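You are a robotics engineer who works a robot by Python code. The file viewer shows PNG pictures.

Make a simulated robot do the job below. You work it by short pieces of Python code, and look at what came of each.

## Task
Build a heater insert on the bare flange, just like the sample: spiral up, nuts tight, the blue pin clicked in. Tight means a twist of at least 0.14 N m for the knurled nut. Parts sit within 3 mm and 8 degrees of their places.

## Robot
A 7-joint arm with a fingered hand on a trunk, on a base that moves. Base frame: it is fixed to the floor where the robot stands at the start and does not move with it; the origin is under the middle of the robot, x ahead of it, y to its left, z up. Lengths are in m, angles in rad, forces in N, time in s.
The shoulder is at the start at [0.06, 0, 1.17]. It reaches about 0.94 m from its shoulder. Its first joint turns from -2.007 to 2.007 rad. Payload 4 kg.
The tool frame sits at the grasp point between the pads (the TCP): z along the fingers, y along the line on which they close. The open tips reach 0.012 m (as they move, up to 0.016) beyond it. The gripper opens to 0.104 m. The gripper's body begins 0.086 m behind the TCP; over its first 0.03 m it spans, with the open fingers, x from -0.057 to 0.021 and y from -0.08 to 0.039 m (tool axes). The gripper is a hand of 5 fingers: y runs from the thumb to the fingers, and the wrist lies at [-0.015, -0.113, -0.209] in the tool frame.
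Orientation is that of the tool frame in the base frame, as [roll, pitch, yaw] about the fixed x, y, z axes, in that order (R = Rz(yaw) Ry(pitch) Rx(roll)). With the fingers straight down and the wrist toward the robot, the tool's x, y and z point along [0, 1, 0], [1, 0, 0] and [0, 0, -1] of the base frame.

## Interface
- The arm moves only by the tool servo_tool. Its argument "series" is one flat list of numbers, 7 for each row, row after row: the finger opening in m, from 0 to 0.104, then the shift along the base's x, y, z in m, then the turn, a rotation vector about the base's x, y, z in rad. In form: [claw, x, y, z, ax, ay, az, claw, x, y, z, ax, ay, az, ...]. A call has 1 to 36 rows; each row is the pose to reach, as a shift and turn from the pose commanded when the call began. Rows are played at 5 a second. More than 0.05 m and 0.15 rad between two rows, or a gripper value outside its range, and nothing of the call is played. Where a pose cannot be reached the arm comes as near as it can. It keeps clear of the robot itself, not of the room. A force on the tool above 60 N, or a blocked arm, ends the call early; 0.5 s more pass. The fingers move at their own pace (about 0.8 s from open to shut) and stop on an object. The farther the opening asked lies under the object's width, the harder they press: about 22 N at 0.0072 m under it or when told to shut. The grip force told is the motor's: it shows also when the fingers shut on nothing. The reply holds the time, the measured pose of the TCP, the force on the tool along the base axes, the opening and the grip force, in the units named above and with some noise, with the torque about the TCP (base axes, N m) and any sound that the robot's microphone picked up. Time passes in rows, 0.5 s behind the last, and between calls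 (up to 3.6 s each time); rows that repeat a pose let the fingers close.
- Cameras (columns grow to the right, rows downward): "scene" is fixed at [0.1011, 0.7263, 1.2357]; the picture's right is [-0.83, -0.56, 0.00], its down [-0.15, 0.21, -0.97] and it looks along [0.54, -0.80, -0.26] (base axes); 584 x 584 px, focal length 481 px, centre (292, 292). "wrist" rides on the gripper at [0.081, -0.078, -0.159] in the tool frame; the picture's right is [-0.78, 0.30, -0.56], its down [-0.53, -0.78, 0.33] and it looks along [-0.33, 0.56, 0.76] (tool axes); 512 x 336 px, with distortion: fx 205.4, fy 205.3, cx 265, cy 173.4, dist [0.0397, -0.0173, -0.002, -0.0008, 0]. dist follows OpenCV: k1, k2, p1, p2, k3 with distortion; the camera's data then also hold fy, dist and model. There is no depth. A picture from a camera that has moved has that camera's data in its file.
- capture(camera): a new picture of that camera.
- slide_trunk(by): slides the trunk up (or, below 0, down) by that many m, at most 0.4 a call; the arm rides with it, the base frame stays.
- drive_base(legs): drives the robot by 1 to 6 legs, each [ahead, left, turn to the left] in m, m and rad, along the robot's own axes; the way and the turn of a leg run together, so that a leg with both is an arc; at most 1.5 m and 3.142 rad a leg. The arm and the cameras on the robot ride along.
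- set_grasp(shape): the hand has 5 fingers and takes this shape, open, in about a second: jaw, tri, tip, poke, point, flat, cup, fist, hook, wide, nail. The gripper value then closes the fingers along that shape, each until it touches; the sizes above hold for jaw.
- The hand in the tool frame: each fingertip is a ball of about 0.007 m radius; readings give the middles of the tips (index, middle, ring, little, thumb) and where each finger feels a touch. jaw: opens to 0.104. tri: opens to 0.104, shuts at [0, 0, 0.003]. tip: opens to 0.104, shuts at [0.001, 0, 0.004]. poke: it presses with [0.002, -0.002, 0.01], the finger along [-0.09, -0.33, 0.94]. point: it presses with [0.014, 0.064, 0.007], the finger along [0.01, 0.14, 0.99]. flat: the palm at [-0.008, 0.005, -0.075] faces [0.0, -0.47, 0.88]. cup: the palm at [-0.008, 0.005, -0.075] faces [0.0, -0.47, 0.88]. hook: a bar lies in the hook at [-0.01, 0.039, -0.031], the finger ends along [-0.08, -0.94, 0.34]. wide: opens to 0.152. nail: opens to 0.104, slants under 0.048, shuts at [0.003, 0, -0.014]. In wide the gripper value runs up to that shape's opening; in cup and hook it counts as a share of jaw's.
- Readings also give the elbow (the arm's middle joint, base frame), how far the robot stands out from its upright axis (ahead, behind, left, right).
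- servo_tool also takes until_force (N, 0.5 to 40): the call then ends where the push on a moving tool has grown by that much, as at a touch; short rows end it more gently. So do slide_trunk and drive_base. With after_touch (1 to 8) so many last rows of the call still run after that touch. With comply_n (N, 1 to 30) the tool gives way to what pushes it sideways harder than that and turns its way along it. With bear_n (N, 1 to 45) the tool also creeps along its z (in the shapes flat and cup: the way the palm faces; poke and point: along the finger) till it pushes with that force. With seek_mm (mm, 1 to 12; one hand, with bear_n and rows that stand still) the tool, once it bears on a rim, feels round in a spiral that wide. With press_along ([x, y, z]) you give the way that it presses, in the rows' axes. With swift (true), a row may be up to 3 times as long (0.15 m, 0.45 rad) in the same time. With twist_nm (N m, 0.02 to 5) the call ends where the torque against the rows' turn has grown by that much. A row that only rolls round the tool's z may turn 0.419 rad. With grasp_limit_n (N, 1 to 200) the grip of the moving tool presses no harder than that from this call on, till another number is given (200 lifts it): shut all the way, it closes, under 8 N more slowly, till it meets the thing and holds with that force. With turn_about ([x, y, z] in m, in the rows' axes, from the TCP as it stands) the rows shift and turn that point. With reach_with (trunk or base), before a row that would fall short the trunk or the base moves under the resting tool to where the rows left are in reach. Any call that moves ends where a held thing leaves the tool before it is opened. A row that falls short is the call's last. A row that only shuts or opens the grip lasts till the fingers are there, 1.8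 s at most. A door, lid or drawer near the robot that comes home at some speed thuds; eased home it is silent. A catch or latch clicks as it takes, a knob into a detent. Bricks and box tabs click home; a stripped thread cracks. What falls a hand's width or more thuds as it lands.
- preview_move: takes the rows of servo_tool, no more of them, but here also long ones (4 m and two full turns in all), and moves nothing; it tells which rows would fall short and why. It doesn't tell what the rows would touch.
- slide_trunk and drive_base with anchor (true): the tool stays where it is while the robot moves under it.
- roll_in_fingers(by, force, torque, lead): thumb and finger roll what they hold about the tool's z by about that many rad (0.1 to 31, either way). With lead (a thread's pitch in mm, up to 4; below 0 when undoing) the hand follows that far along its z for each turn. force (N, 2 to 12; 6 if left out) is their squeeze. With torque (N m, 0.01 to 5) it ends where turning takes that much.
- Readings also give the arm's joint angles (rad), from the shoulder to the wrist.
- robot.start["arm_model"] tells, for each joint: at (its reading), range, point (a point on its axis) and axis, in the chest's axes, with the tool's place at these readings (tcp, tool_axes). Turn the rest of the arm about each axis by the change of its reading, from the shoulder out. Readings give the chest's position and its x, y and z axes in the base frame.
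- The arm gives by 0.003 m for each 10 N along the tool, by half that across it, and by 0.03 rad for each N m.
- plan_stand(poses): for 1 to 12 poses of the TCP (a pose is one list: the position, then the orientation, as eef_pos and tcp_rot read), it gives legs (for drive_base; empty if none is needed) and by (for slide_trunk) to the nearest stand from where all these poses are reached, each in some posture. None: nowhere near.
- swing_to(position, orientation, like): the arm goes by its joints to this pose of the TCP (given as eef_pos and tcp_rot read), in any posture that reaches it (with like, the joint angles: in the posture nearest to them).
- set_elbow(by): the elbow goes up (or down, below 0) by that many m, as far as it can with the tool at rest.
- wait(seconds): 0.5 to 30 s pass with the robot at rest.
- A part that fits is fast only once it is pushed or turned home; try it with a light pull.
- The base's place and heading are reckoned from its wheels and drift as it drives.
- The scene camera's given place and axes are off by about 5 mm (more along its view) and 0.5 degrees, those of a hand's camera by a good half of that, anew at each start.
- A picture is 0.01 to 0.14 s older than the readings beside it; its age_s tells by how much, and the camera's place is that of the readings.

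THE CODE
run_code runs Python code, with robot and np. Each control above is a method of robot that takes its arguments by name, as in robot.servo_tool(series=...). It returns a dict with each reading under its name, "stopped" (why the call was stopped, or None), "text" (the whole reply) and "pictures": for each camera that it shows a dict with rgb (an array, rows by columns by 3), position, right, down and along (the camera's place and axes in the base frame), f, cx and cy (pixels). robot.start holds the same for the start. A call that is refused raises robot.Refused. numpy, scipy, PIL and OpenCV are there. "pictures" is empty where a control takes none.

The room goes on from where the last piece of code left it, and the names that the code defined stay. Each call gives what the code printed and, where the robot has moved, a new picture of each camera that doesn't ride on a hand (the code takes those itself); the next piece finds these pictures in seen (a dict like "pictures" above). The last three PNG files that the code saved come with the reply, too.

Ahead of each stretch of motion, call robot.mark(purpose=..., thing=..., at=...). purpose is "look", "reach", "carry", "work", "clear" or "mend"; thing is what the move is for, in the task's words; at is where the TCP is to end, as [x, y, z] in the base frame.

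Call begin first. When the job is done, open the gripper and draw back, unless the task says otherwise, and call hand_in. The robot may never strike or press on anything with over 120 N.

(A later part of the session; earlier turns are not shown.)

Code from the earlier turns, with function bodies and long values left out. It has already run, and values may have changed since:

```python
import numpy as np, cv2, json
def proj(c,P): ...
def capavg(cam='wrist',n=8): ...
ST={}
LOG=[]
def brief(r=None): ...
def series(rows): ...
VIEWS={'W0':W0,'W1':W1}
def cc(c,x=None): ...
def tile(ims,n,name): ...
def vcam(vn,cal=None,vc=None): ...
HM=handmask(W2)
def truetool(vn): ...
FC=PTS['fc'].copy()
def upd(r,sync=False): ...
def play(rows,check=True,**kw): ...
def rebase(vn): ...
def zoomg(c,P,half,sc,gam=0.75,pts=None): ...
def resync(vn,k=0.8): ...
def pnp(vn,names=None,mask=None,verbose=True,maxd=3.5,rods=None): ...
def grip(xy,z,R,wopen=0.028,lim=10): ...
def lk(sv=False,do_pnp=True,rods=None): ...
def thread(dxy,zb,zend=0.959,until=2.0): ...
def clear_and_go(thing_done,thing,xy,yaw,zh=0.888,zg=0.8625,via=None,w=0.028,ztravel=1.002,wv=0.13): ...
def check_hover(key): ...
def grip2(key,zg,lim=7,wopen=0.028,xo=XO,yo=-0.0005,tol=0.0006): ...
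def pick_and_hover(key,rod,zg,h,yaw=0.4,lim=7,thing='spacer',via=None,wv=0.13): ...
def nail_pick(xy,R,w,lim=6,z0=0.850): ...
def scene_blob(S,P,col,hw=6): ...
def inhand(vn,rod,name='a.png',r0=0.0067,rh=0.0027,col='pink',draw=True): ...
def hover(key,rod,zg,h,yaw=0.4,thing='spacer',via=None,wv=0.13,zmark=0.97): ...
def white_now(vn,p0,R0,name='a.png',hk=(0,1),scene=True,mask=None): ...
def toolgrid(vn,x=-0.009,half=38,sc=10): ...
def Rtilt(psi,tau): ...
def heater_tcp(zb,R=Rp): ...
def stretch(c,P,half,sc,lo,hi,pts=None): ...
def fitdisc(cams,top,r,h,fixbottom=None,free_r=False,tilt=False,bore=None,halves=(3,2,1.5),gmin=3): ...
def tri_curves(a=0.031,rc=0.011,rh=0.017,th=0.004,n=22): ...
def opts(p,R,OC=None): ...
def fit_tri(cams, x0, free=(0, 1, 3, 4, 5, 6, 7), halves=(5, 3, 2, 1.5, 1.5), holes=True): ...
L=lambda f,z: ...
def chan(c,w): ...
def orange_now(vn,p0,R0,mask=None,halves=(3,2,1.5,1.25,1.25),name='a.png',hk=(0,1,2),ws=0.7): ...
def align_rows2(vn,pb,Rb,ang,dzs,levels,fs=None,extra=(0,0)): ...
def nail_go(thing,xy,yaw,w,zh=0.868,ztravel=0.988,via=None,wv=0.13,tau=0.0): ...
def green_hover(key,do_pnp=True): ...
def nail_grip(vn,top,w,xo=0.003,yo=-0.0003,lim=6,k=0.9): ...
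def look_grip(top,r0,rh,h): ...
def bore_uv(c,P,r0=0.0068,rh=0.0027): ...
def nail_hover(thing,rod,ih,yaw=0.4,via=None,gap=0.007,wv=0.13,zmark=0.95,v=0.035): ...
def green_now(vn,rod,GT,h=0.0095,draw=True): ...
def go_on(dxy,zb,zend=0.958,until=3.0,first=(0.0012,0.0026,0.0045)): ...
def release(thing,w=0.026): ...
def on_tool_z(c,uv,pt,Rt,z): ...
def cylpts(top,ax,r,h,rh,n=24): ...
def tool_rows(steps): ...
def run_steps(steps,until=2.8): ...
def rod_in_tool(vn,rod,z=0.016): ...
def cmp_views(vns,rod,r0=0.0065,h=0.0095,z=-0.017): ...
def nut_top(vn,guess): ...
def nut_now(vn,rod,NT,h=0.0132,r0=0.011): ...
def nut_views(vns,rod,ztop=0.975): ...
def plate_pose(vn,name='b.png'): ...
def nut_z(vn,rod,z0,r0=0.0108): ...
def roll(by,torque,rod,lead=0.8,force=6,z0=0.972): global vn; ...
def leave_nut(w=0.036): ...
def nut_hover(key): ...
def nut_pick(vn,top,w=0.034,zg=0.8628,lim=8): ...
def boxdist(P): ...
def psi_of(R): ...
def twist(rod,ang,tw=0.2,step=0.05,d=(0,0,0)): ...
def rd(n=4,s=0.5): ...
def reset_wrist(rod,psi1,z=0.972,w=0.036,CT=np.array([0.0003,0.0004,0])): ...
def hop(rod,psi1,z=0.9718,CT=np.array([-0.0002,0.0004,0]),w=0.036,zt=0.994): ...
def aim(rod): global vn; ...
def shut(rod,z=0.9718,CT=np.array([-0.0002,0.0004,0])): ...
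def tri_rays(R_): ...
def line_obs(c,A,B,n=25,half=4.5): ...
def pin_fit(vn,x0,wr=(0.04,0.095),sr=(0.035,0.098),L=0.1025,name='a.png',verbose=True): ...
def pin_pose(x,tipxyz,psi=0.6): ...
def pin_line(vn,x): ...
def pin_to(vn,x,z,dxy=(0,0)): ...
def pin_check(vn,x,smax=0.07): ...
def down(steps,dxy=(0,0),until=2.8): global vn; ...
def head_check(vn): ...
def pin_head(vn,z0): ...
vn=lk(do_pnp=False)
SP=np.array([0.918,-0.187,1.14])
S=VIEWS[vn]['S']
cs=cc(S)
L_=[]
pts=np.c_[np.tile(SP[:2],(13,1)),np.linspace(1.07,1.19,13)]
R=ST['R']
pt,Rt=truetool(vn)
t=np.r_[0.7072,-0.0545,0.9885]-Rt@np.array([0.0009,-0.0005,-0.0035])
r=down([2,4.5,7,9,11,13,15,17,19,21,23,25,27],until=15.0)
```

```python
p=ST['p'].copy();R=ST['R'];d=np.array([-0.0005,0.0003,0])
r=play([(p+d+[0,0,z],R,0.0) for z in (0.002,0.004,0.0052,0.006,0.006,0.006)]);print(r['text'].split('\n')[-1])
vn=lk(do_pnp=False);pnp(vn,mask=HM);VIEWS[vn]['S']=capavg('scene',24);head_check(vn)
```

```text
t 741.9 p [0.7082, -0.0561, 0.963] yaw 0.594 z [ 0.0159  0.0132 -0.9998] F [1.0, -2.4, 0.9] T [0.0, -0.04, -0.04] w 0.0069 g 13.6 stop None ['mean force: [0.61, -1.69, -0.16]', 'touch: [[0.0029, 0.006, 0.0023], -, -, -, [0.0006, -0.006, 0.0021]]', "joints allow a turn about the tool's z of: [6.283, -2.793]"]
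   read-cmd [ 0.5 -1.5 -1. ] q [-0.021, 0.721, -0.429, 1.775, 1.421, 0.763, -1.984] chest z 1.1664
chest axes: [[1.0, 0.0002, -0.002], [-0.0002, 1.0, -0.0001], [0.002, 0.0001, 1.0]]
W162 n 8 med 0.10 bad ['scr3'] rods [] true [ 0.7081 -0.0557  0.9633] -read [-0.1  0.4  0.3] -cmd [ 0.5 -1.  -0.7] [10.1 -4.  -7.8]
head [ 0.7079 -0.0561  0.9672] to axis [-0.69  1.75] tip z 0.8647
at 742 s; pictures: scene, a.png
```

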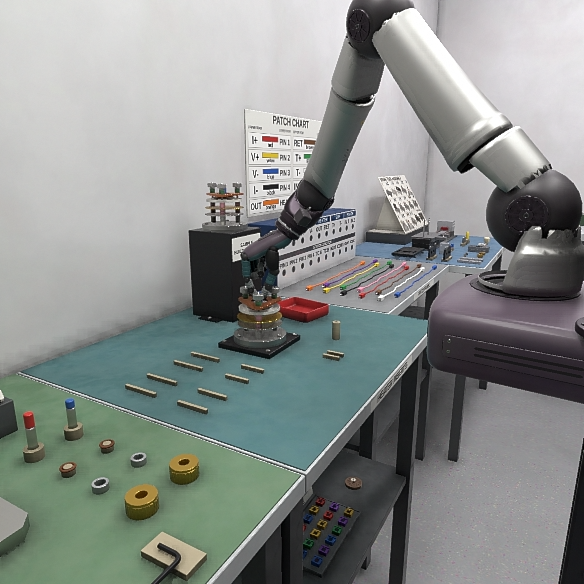

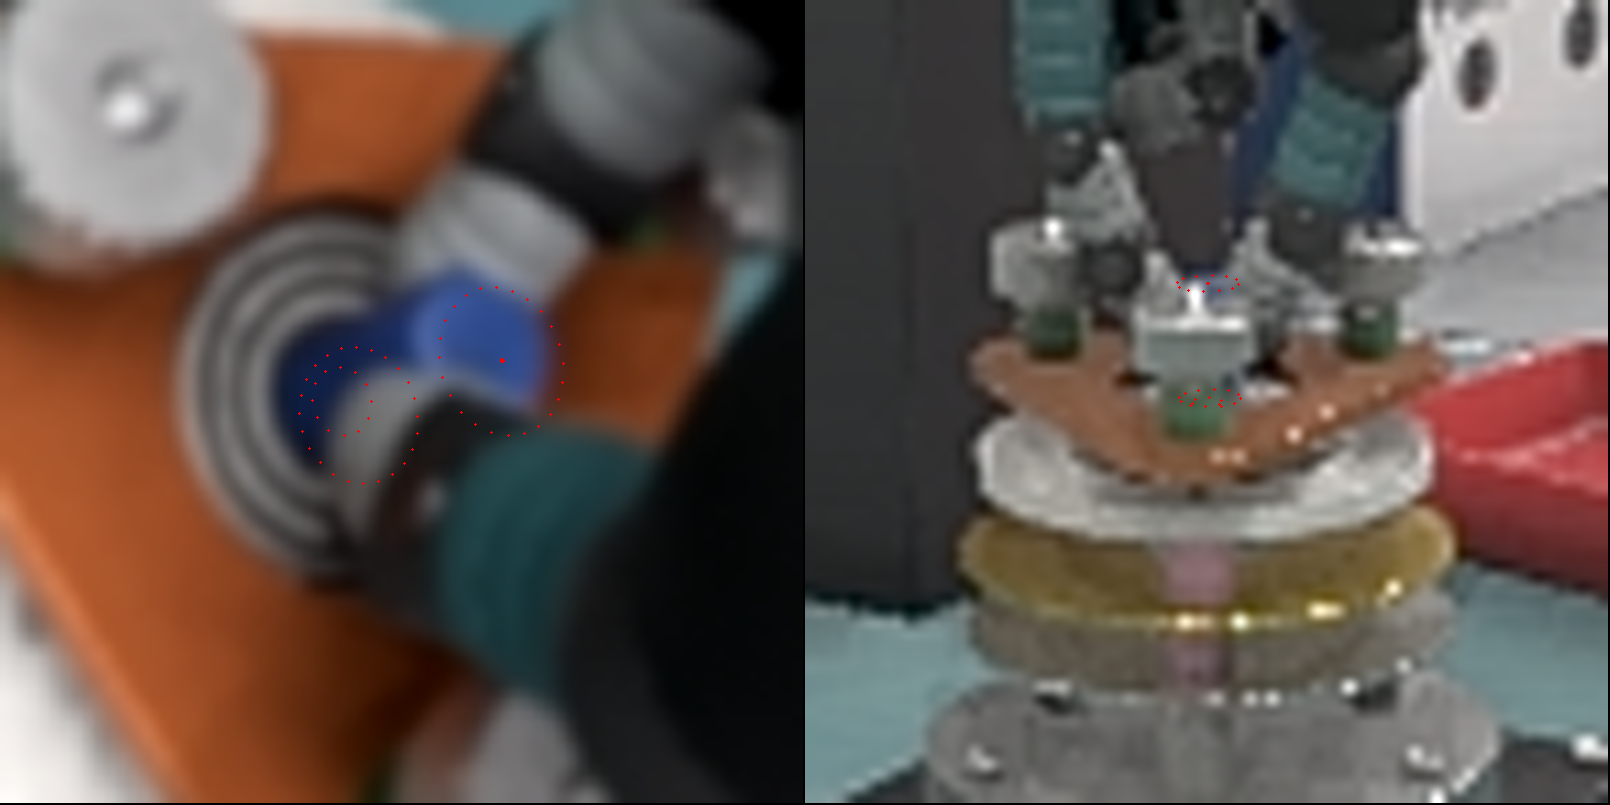

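```python
p=ST['p'].copy();R=ST['R']
r=play([(p+[0,0,z],R,0.0) for z in (0.001,0.002,0.0028,0.0028,0.0028)],until_force=3.5);print([l for l in r['text'].split('\n') if 'heard' in l])
vn=lk(do_pnp=False);pnp(vn,mask=HM);VIEWS[vn]['S']=capavg('scene',24);T0=pin_head(vn,0.967)
```

```text
t 743.1 p [0.7085, -0.0557, 0.9635] yaw 0.594 z [ 0.0159  0.0132 -0.9998] F [0.1, -1.7, -1.4] T [-0.01, -0.05, 0.02] w 0.0058 g 14.0 stop None ['mean force: [0.88, -1.75, -1.45]', 'touch: [[0.0008, 0.0058, 0.0027], -, -, -, [0.0007, -0.0059, 0.002]]', "joints allow a turn about the tool's z of: [6.283, -2.793]"]
   read-cmd [ 0.8 -1.1 -3.3] q [-0.023, 0.716, -0.429, 1.777, 1.417, 0.763, -1.981] chest z 1.1664
[]
W163 n 8 med 0.11 bad ['scr3'] rods [] true [ 0.7079 -0.0547  0.9649] -read [-0.6  1.   1.4] -cmd [ 0.2 -0.1 -1.9] [ 9.6 -4.1 -6.9]
scene rows 286 ..
[[-2 -2 -1 -1 -2 -1  2  4  3]
 [-2 -2 -1 -1 -1 -1  0  2  2]
 [-2 -2 -1 -1 -1 -1  0  1  1]
 [-1  0  1  3  4  3  2  1  1]
 [ 1  3  8 13 16 13  7  2  1]
 [ 2  6 13 21 28 25 14  4  1]
 [ 1  4  9  0 25 24 14  4  0]
 [-2 -1  2  0 10 11  5  1 -1]
 [-3 -2 -2 -1  0  0 -1 -2 -1]
 [-1 -1 -2 -2 -2 -2 -2 -2 -1]
 [ 2  2  1  1  1  1  0  0 -2]
 [ 5  4  4  4  3  3  2  1 -4]
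 [ 5  4  4  4  4  4  4  2 -5]
 [ 3  2  1  1  2  4  6  5 -2]]
head top [ 0.7077 -0.0511  0.962 ] off axis [0.52 3.27] in tool [3.2 1.8 3. ] tip z 0.8595
at 743 s; pictures: scene, a.png
```

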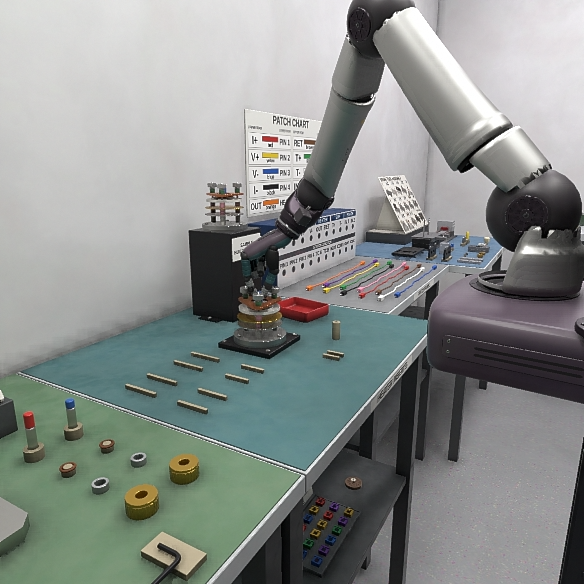

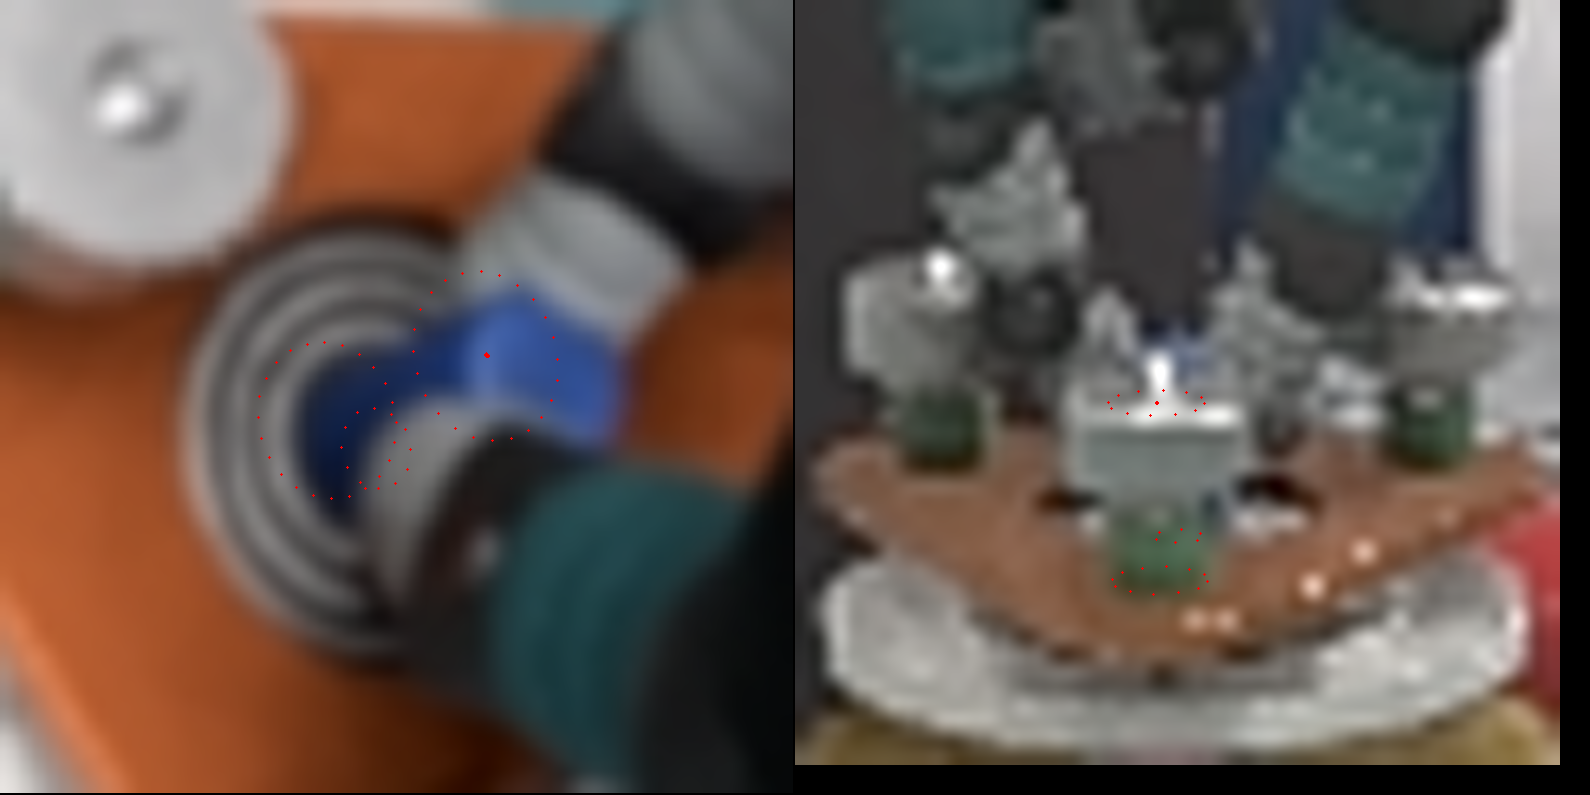

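```python
p=ST['p'].copy();R=ST['R'];V0=vn
r=play([(p+[0,0,z],R,0.0) for z in (0.001,0.002,0.0028,0.0028,0.0028)],until_force=4.5);print([l for l in r['text'].split('\n') if 'heard' in l])
vn=lk(do_pnp=False);pnp(vn,mask=HM);VIEWS[vn]['S']=capavg('scene',24)
T0=np.r_[FC[:2],0.9675];pts=cylpts(T0,np.array([0,0,1.]),0.006,0.023,0.0001)
tile([stretch(vcam(k),T0-[0,0,0.012],22,11,10,200,pts=pts) for k in ('W161',V0,vn)]+[zoomg(cc(VIEWS[k]['S']),T0-[0,0,0.005],12,20,pts=pts[::3]) for k in ('W161',V0,vn)],3,'a.png')
```

```text
t 744.3 p [0.7082, -0.0557, 0.9669] yaw 0.594 z [ 0.0168  0.0137 -0.9998] F [0.5, -1.7, -1.7] T [0.01, -0.03, 0.03] w 0.0058 g 13.5 stop None ['mean force: [0.4, -1.17, -1.58]', 'touch: [[0.0005, 0.006, 0.0033], -, -, -, [0.0012, -0.0069, 0.002]]', "joints allow a turn about the tool's z of: [6.283, -2.793]"]
   read-cmd [ 0.5 -1.1 -2.7] q [-0.023, 0.709, -0.433, 1.777, 1.41, 0.764, -1.972] chest z 1.1664
[]
W164 n 8 med 0.05 bad ['scr3'] rods [] true [ 0.7081 -0.055   0.9678] -read [-0.1  0.7  0.9] -cmd [ 0.4 -0.3 -1.9] [10.  -3.9 -6.6]
at 744 s; pictures: scene, a.png
```

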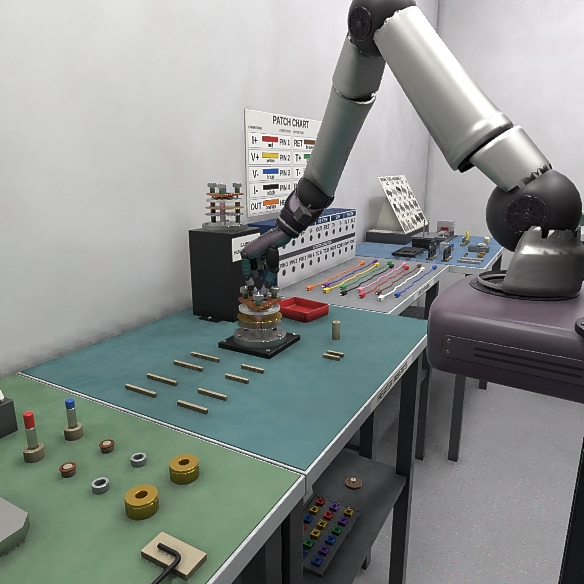

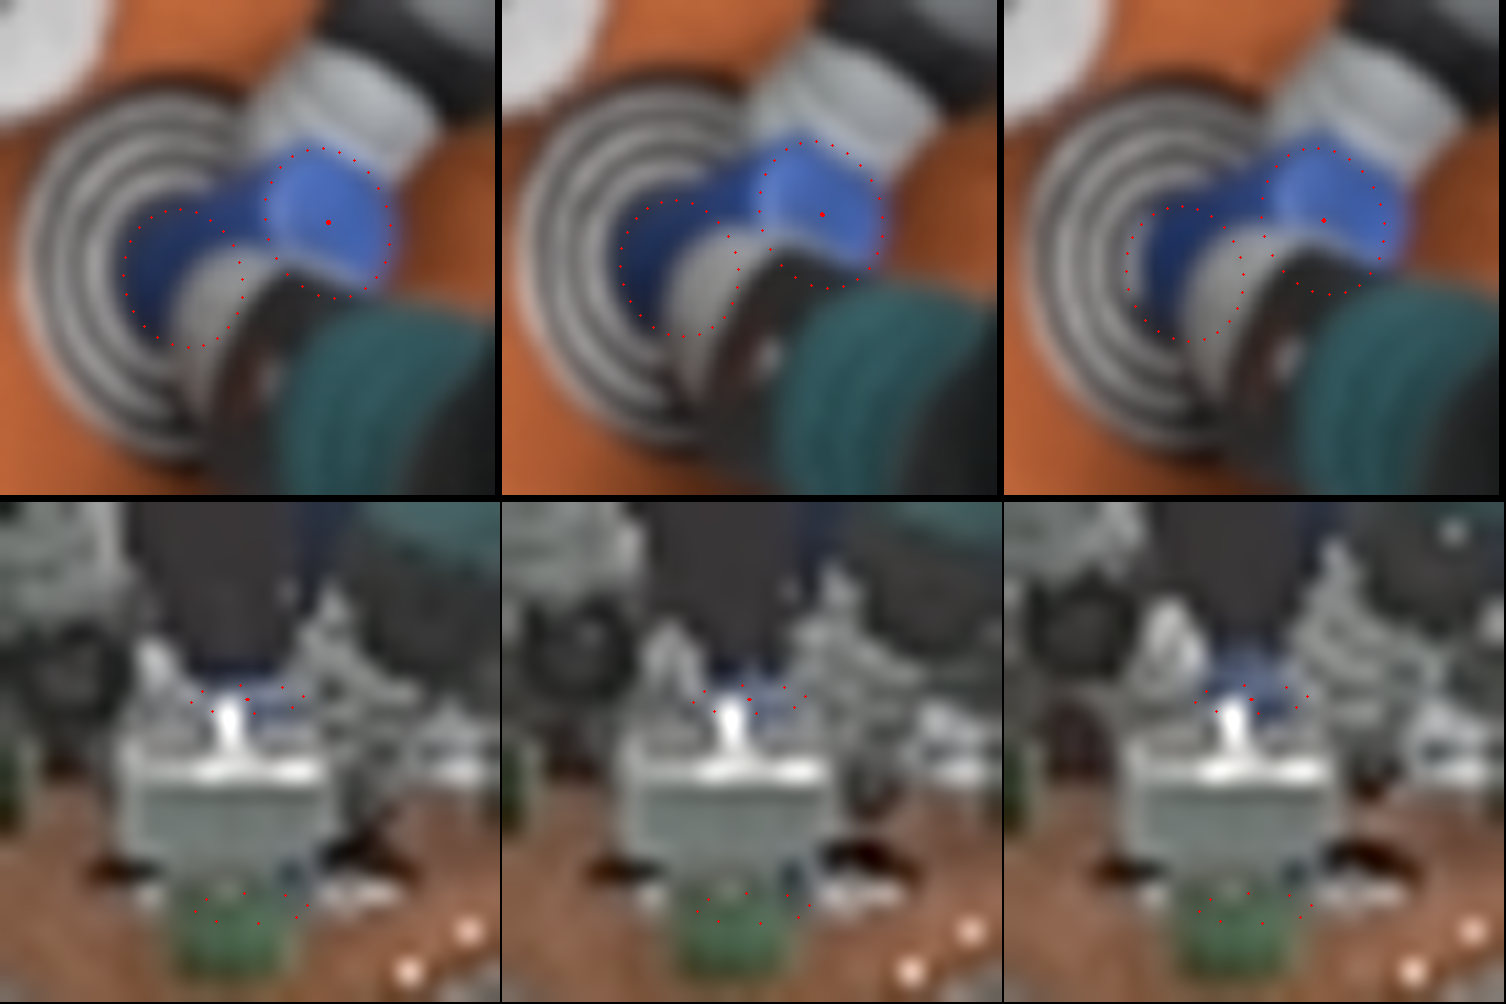

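```python
p=ST['p'].copy();R=ST['R'];V0=vn
robot.mark(purpose='mend',thing='blue pin',at=[float(FC[0]),float(FC[1]),0.982])
r=play([(p+[-0.0005,0.0003,z],R,0.0) for z in (0.001,0.002,0.0035,0.005,0.007,0.0095,0.012,0.014)],until_force=2.8);print([l for l in r['text'].split('\n') if 'heard' in l])
vn=lk(do_pnp=False);pnp(vn,mask=HM);VIEWS[vn]['S']=capavg('scene',24)
def pin_cmp(ks,z=0.9675):
    T0=np.r_[FC[:2],z];pts=cylpts(T0,np.array([0,0,1.]),0.006,0.023,0.0001)
    tile([stretch(vcam(k),T0-[0,0,0.008],24,10,10,200,pts=pts) for k in ks]+[zoomg(cc(VIEWS[k]['S']),T0,15,16,pts=pts[::3]) for k in ks],len(ks),'a.png')
pin_cmp(['W161',V0,vn])
```

```text
t 746.3 p [0.7075, -0.055, 0.9813] yaw 0.594 z [ 0.0168  0.0137 -0.9998] F [1.2, -2.2, -1.6] T [-0.03, -0.03, 0.01] w 0.0058 g 14.1 stop None ['touch: [[0.0006, 0.0062, 0.0033], -, -, -, [0.0013, -0.0053, 0.0019]]', "joints allow a turn about the tool's z of: [0.873, -2.793]"]
   read-cmd [ 0.3 -0.7 -2.3] q [-0.033, 0.679, -0.443, 1.778, 1.374, 0.773, -1.934] chest z 1.1664
[]
W165 n 8 med 0.10 bad [] rods [] true [ 0.7076 -0.0546  0.981 ] -read [ 0.1  0.4 -0.3] -cmd [ 0.4 -0.3 -2.7] [10. -5. -7.]
at 746 s; pictures: scene, a.png
```

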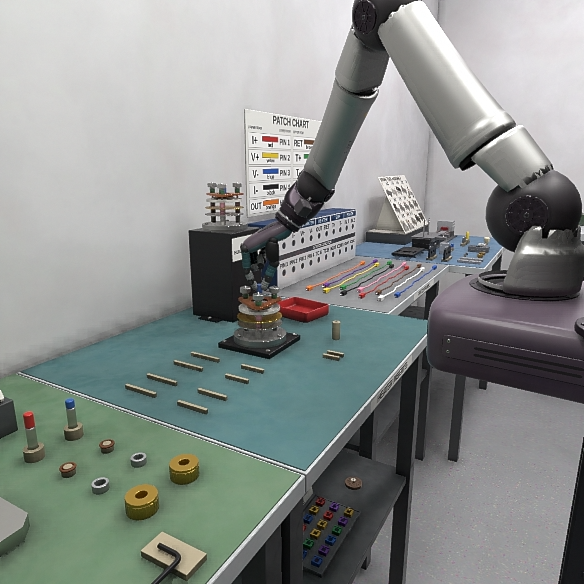

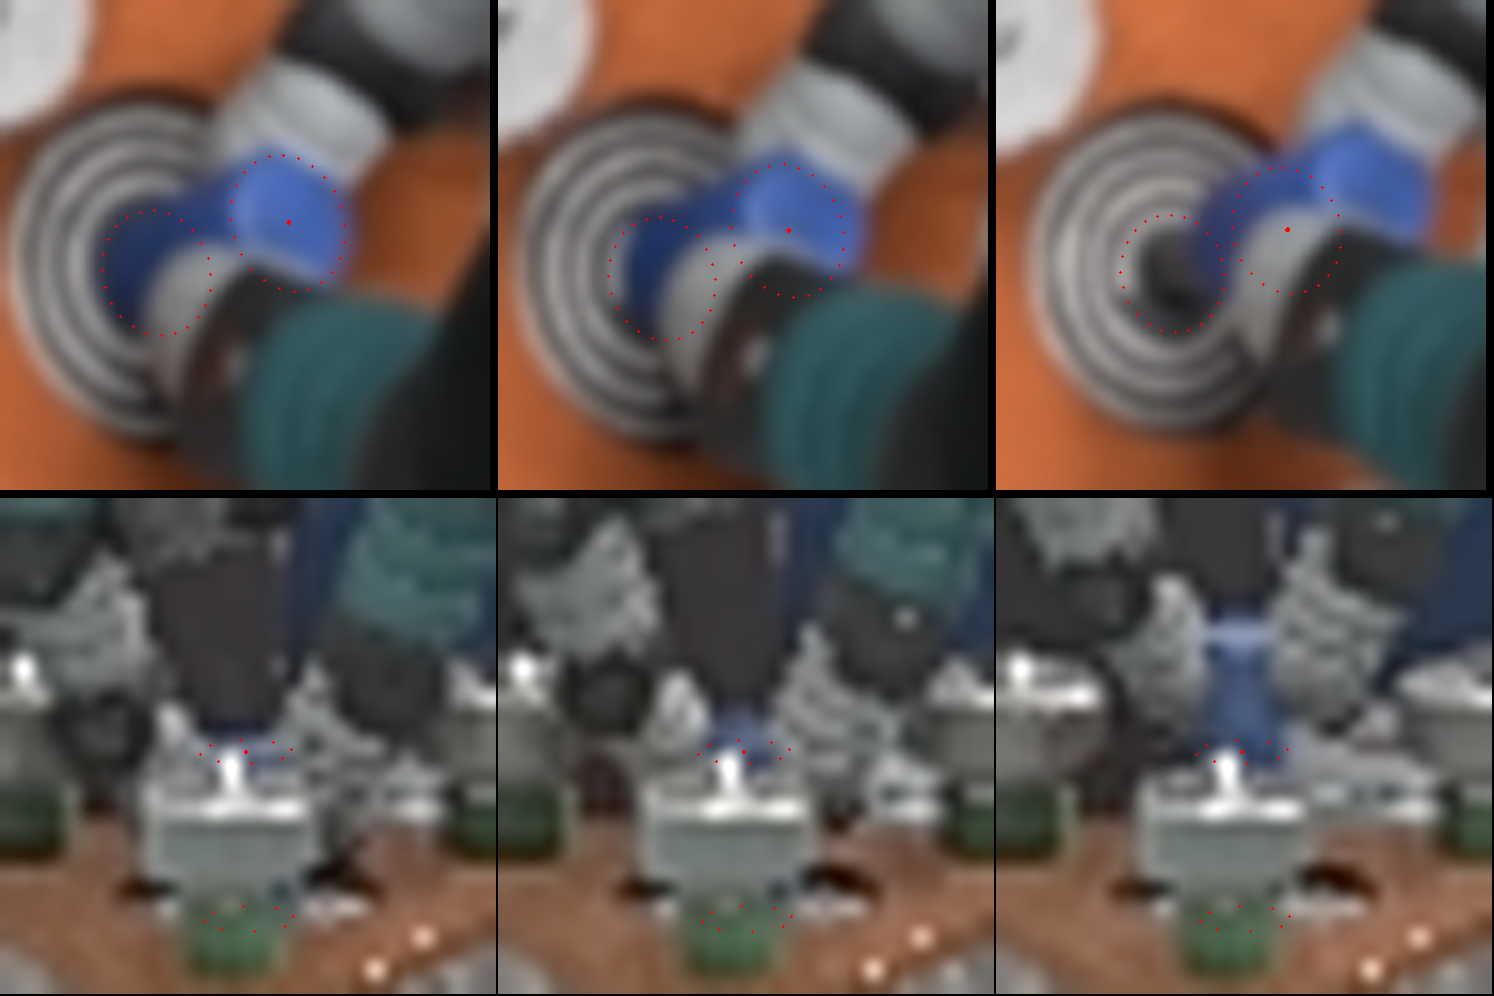

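```python
robot.mark(purpose='work',thing='blue pin',at=[float(FC[0]),float(FC[1]),0.961])
def push(steps,dxy=(0,0),until=None):
    global vn
    p=ST['p'].copy();R=ST['R'];rows=[(p+[dxy[0],dxy[1],-1e-3*z],R,0.0) for z in steps];z0=ST['mp'][2]
    r=robot.servo_tool(series=series(rows),**({'until_force':until} if until else {}));upd(r)
    ST['p']=rows[-1][0] if not r['stopped'] else np.r_[rows[-1][0][:2],ST['mp'][2]]
    vn=lk(do_pnp=False);pnp(vn,mask=HM,verbose=False);VIEWS[vn]['S']=capavg('scene',16)
    print(vn,'t',r['time_s'],'cmd z %.4f'%ST['p'][2],'true',truetool(vn)[0].round(4),'F',r['wrist_force'],r.get('mean force'),'w',r['gripper_width'],'heard',r.get('heard'),r['stopped'] and 'STOP');return r
ks=[]
for st in ([2,5,8,11,13,13,13],[2,3.5,3.5,3.5],[2,3.5,3.5,3.5]):
    r=push(st,dxy=(0.0002,-0.0003) if not ks else (0,0));ks.append(vn)
    if r.get('heard') or r['wrist_force'][2]>12: break
pin_cmp(ks)
```

```text
W166 t 747.8 cmd z 0.9706 true [ 0.7088 -0.0547  0.975 ] F [-1.2, -2.2, 6.8] [-1.2, -1.54, 7.36] w 0.0063 heard None None
W167 t 748.6 cmd z 0.9671 true [ 0.7088 -0.0547  0.9714] F [-0.7, -1.8, 6.0] [-1.21, -1.49, 7.71] w 0.0063 heard None None
W168 t 749.5 cmd z 0.9636 true [ 0.7089 -0.0548  0.9677] F [-0.4, -1.2, 7.2] [-0.69, -1.46, 6.99] w 0.0064 heard None None
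at 750 s; pictures: scene, a.png
```

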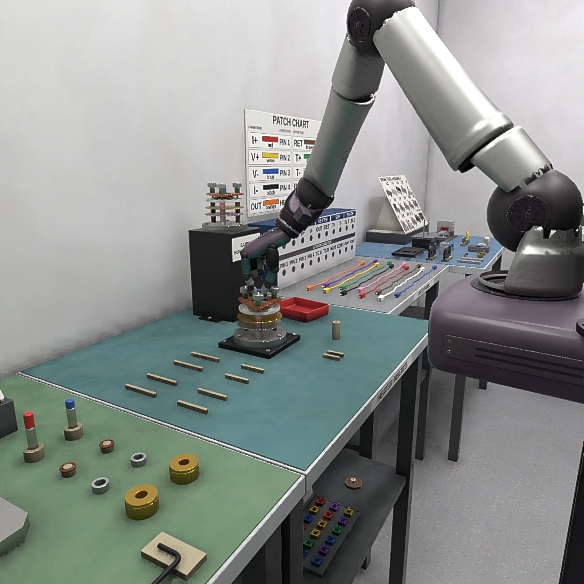

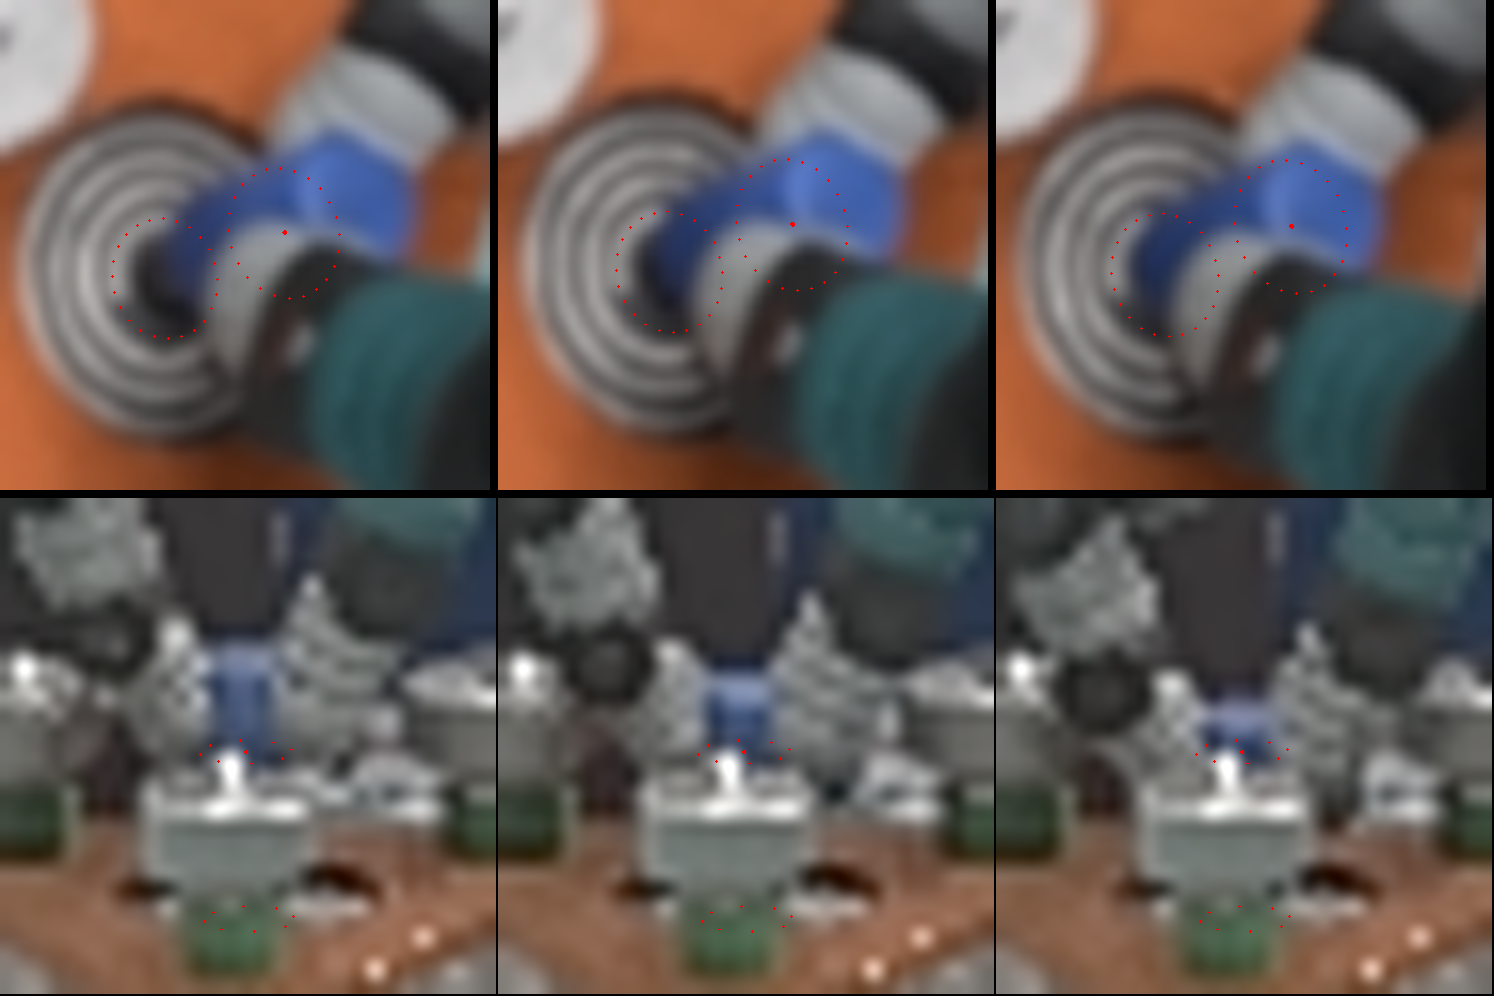

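```python
ks=[]
for st in ([2,3.5,3.5],[1.5,2,2],[1.5,2,2],[1.5,2,2],[1.5,2,2],[1.5,2,2]):
    r=push(st);ks.append(vn)
    if r['wrist_force'][2]>13.5 or truetool(vn)[0][2]<0.9575: break
print(r.get('touch'));pin_cmp(ks[-4:])
```

```text
W169 t 750.2 cmd z 0.9601 true [ 0.709  -0.0544  0.9644] F [0.9, -1.1, 5.3] None w 0.0066 heard None None
W170 t 750.9 cmd z 0.9581 true [ 0.7088 -0.0544  0.9622] F [-0.2, -1.1, 6.6] None w 0.0066 heard None None
W171 t 751.6 cmd z 0.9561 true [ 0.7089 -0.0545  0.9615] F [0.1, -1.6, 10.0] None w 0.0068 heard None None
W172 t 752.7 cmd z 0.9541 true [ 0.7091 -0.0554  0.961 ] F [0.5, -1.2, 11.8] None w 0.0078 heard None None
W173 t 753.6 cmd z 0.9521 true [ 0.7093 -0.0555  0.9609] F [-0.1, -2.9, 16.9] None w 0.0077 heard None None
[[0.0034, 0.005, 0.0028], None, None, None, [0.0014, -0.0072, 0.0021]]
at 754 s; pictures: scene, a.png
```

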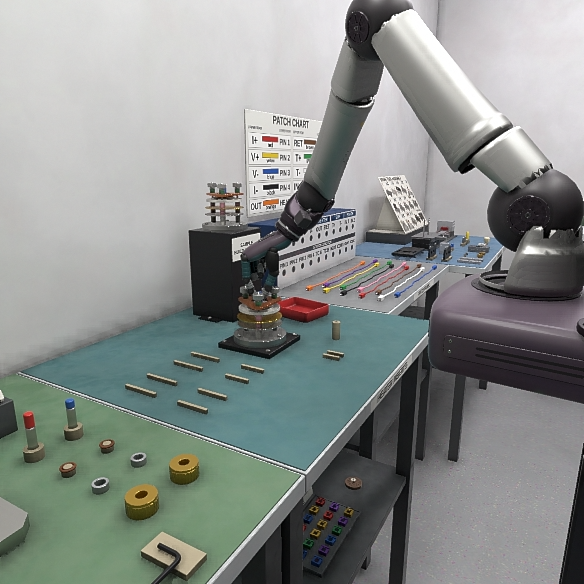

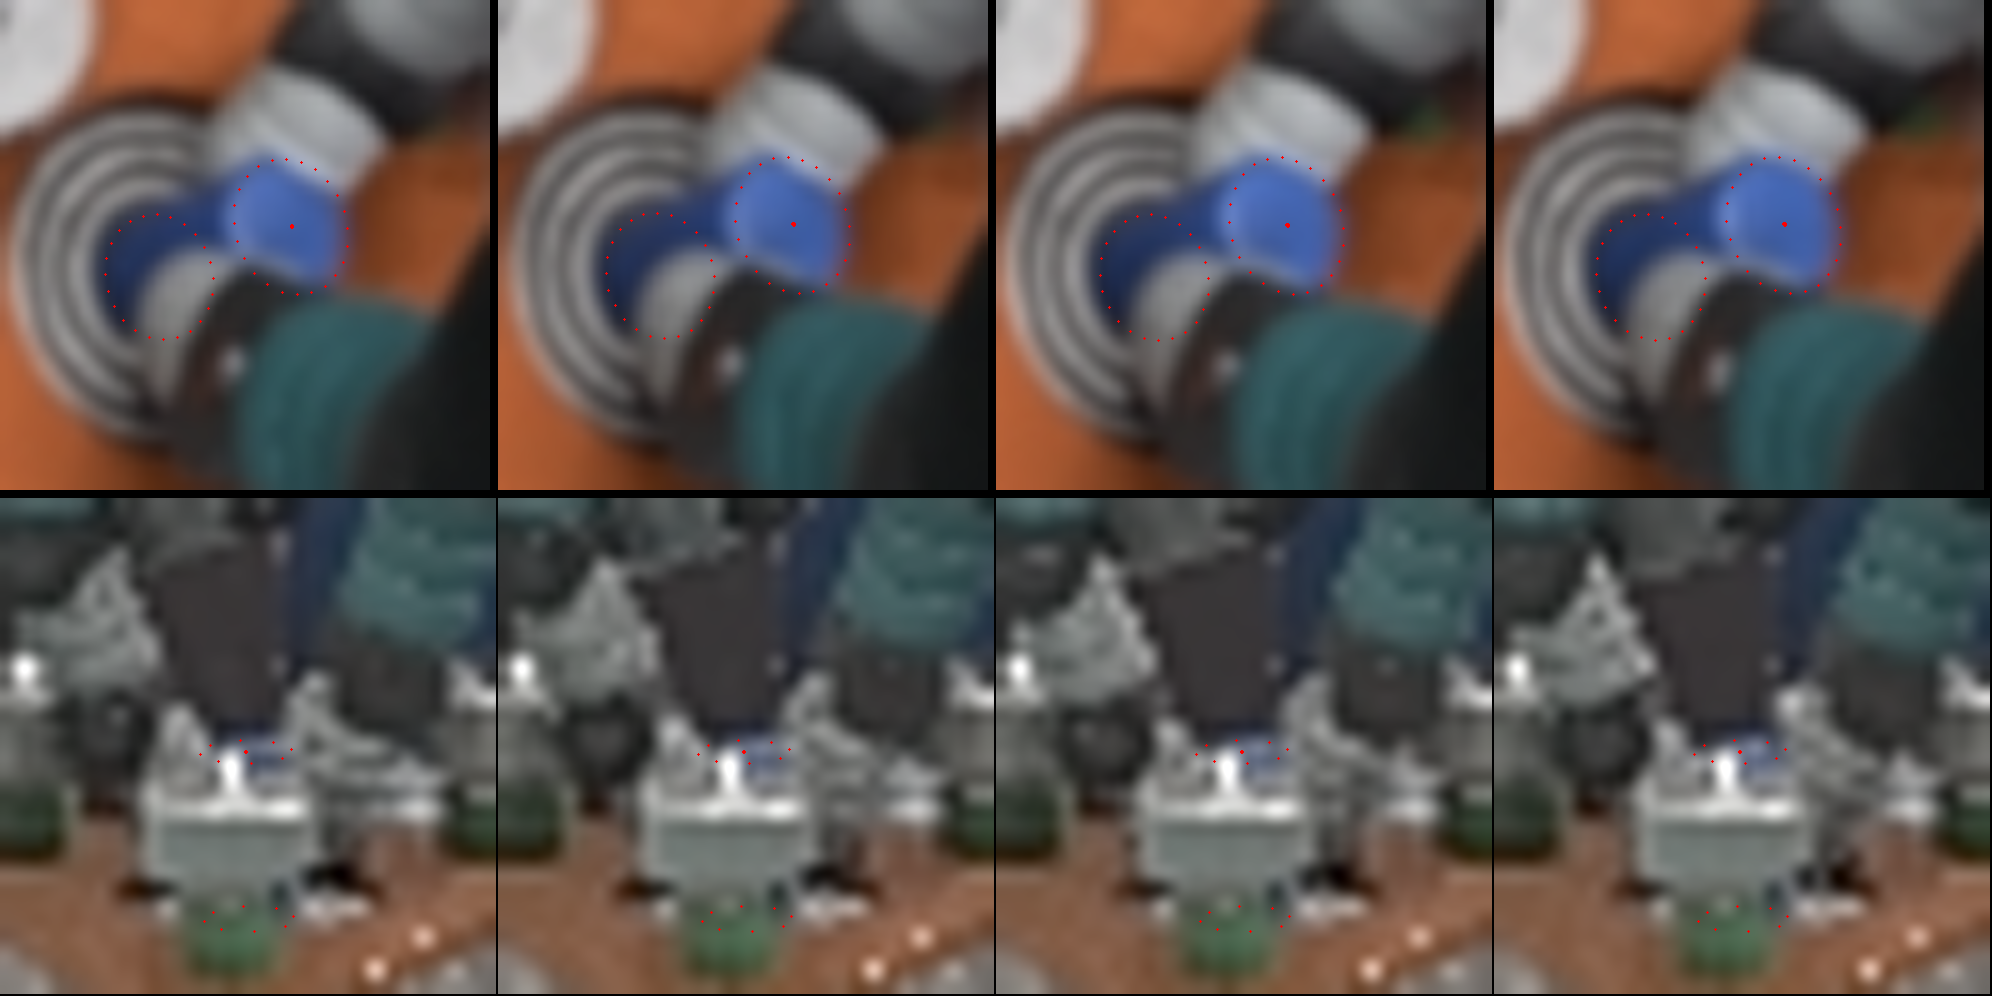

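```python
print([(l['time_s'],[x for x in l['text'].split('\n') if 'heard' in x]) for l in LOG if 'heard' in l['text']])
ks=[vn]
for st in ([-4,-8,-11,-11,-11],[-1.5,-2.5,-2.5,-2.5],[-1.5,-2,-2,-2],[-1.5,-2,-2,-2]):
    r=push(st);ks.append(vn)
    if r['mean force'][2]<-2.6: break
pin_cmp(ks[:1]+ks[-3:])
```

```text
[(740.7, ['heard: snap'])]
W174 t 754.7 cmd z 0.9631 true [ 0.7084 -0.0555  0.9631] F [2.1, -3.0, 0.7] [2.38, -1.76, -0.03] w 0.0064 heard None None
W175 t 755.6 cmd z 0.9656 true [ 0.7079 -0.0551  0.965 ] F [1.4, -1.4, -0.3] [1.05, -1.76, -0.02] w 0.0062 heard None None
W176 t 757.7 cmd z 0.9676 true [ 0.7072 -0.0547  0.9672] F [0.2, 1.4, -1.1] [0.26, 0.58, 0.08] w 0.0033 heard None None
W177 t 758.8 cmd z 0.9696 true [ 0.7074 -0.0551  0.9695] F [-0.5, 0.2, -0.2] [0.02, 0.32, -0.11] w 0.0037 heard None None
at 759 s; pictures: scene, a.png
```

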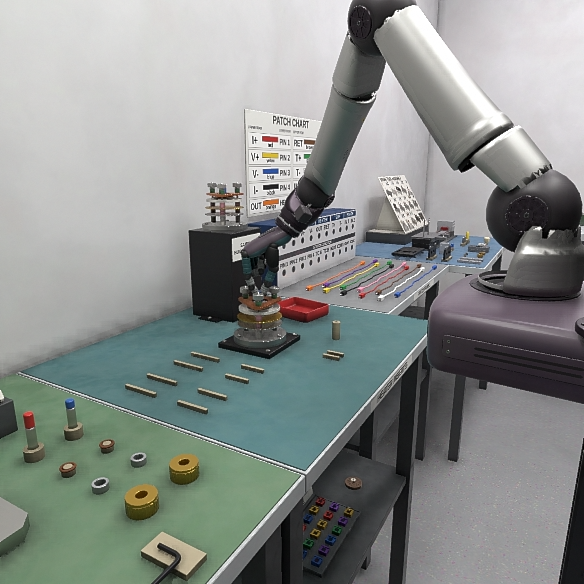

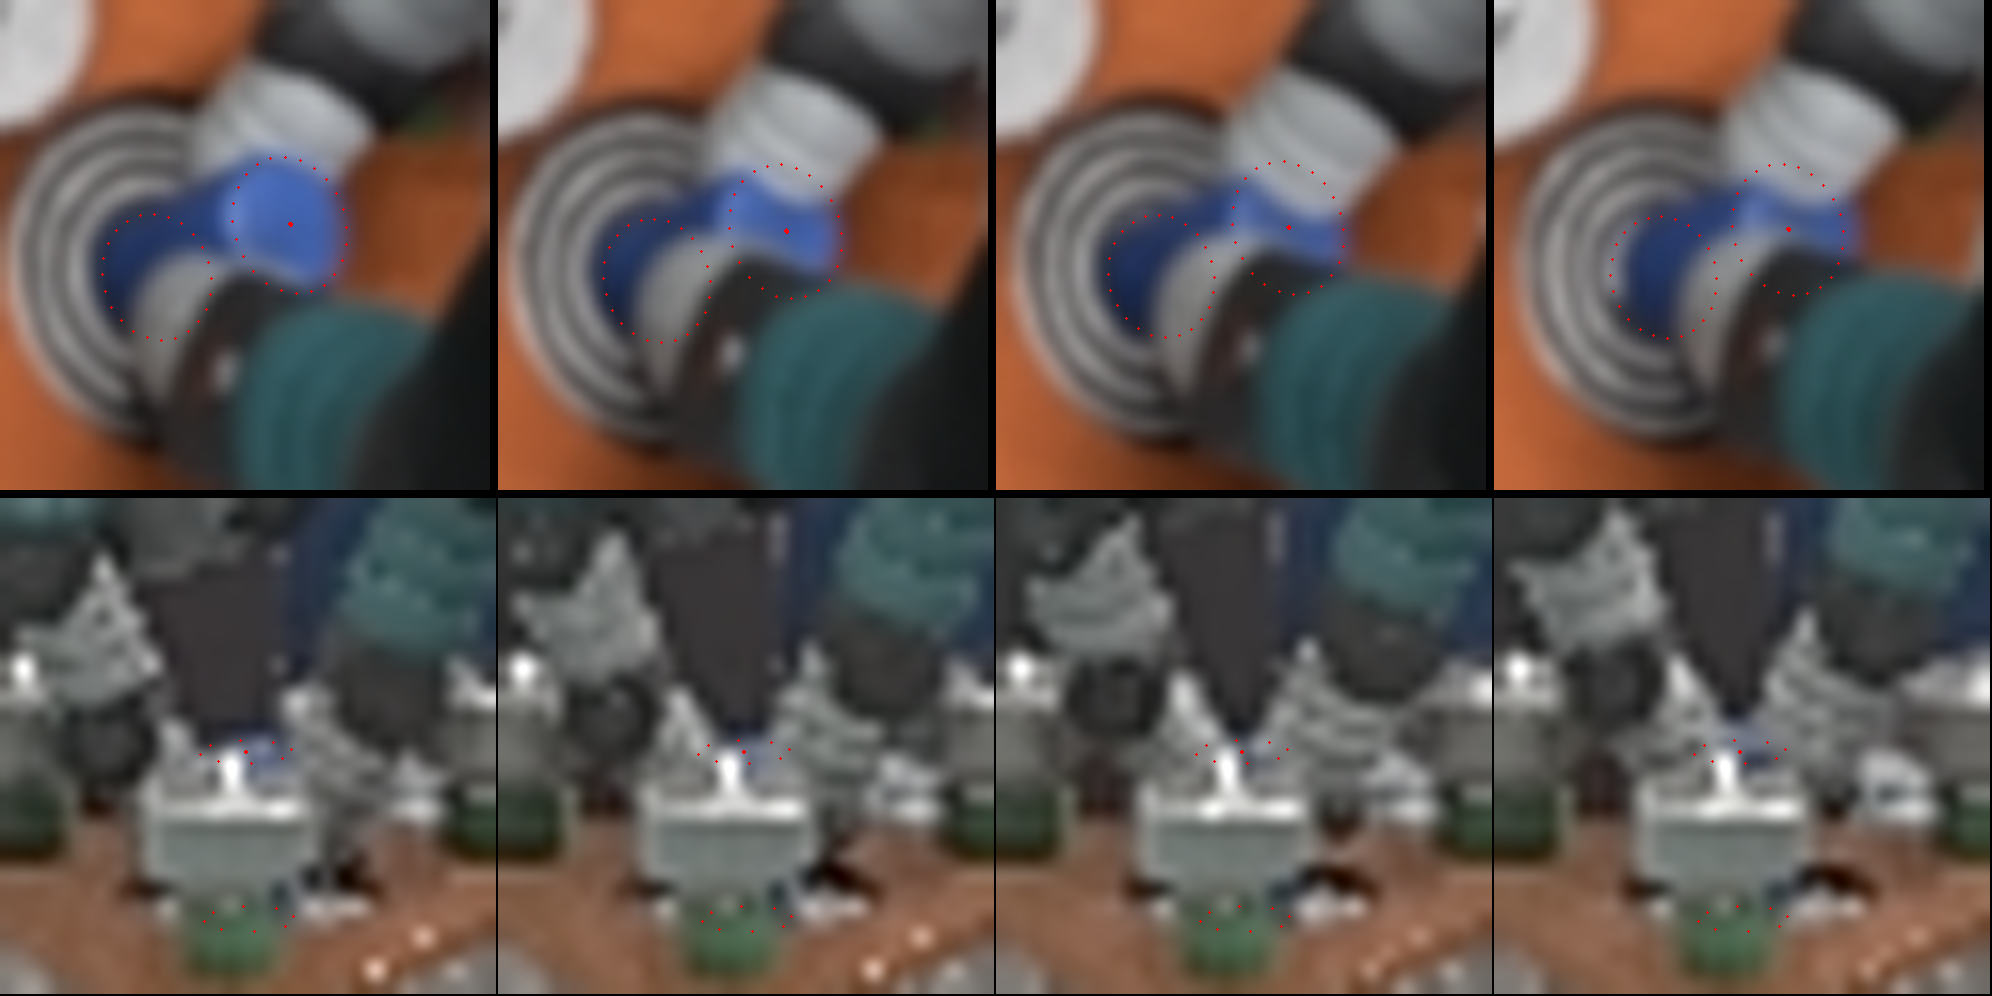

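```python
robot.mark(purpose='mend',thing='blue pin',at=[float(FC[0]),float(FC[1]),1.02])
resync(vn,1.0);p=ST['p'].copy();R=ST['R'];pt,Rt=truetool(vn)
t=np.r_[0.7072,-0.0544,0.9668]-Rt@np.array([0.0007,-0.0005,-0.0050]);print((t-p)*1e3)
r=play([(p,R,0.019),(p,R,0.019),(p,R,0.019),((p+t)/2,R,0.019),(t,R,0.019)],grasp_limit_n=12);print(r['fingertips'])
vn=lk(do_pnp=False);pnp(vn,mask=HM);VIEWS[vn]['S']=capavg('scene',24);T0=pin_head(vn,0.967)
```

```text
[ 0.6772  0.481  -7.6979]
t 760.8 p [0.7076, -0.0541, 0.9632] yaw 0.593 z [ 0.0165  0.0123 -0.9998] F [-0.6, 0.6, -0.9] T [-0.02, 0.04, -0.01] w 0.0189 g 0.1 stop None ["joints allow a turn about the tool's z of: [6.283, -2.793]"]
   read-cmd [-0.5  0.6  1.4] q [-0.024, 0.719, -0.433, 1.775, 1.421, 0.764, -1.983] chest z 1.166
[[-0.0005, 0.0178, 0.004], [-0.0087, -0.0042, -0.0469], [-0.0248, -0.0071, -0.0547], [-0.037, -0.0077, -0.0617], [-0.0007, -0.0174, 0.0033]]
W178 n 8 med 0.09 bad ['scr3'] rods [] true [ 0.708  -0.0544  0.9641] -read [ 0.4 -0.3  0.9] -cmd [-0.1  0.3  2.3] [10.3 -3.3 -6.5]
scene rows 286 ..
[[-1  0 -1 -1 -1  1  6 14 19]
 [ 0  0  1  1  1  2  5 10 14]
 [ 0  3  6  8 10 10  9  8  8]
 [ 3 11 20 27 30 30 24 14  6]
 [ 8 22 37 47 52 52 41 22  8]
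 [ 9 23 36 45 51 53 43 23  8]
 [ 4 11 18  0 28 31 26 15  5]
 [-2  0  1  0  6  8  8  4  1]
 [-4 -4 -4 -4 -3 -2 -2 -1 -1]
 [-1 -2 -3 -3 -3 -3 -2 -2 -2]
 [ 2  2  1  1  1  1  0 -1 -4]
 [ 4  4  4  3  3  3  2  0 -8]
 [ 4  4  4  3  3  4  4  1 -8]
 [ 2  2  1  1  1  4  6  4 -5]]
head top [ 0.7072 -0.0543  0.9685] off axis [0.   0.01] in tool [ 0.5 -0.6 -4.4] tip z 0.8660
at 761 s; pictures: scene, a.png
```

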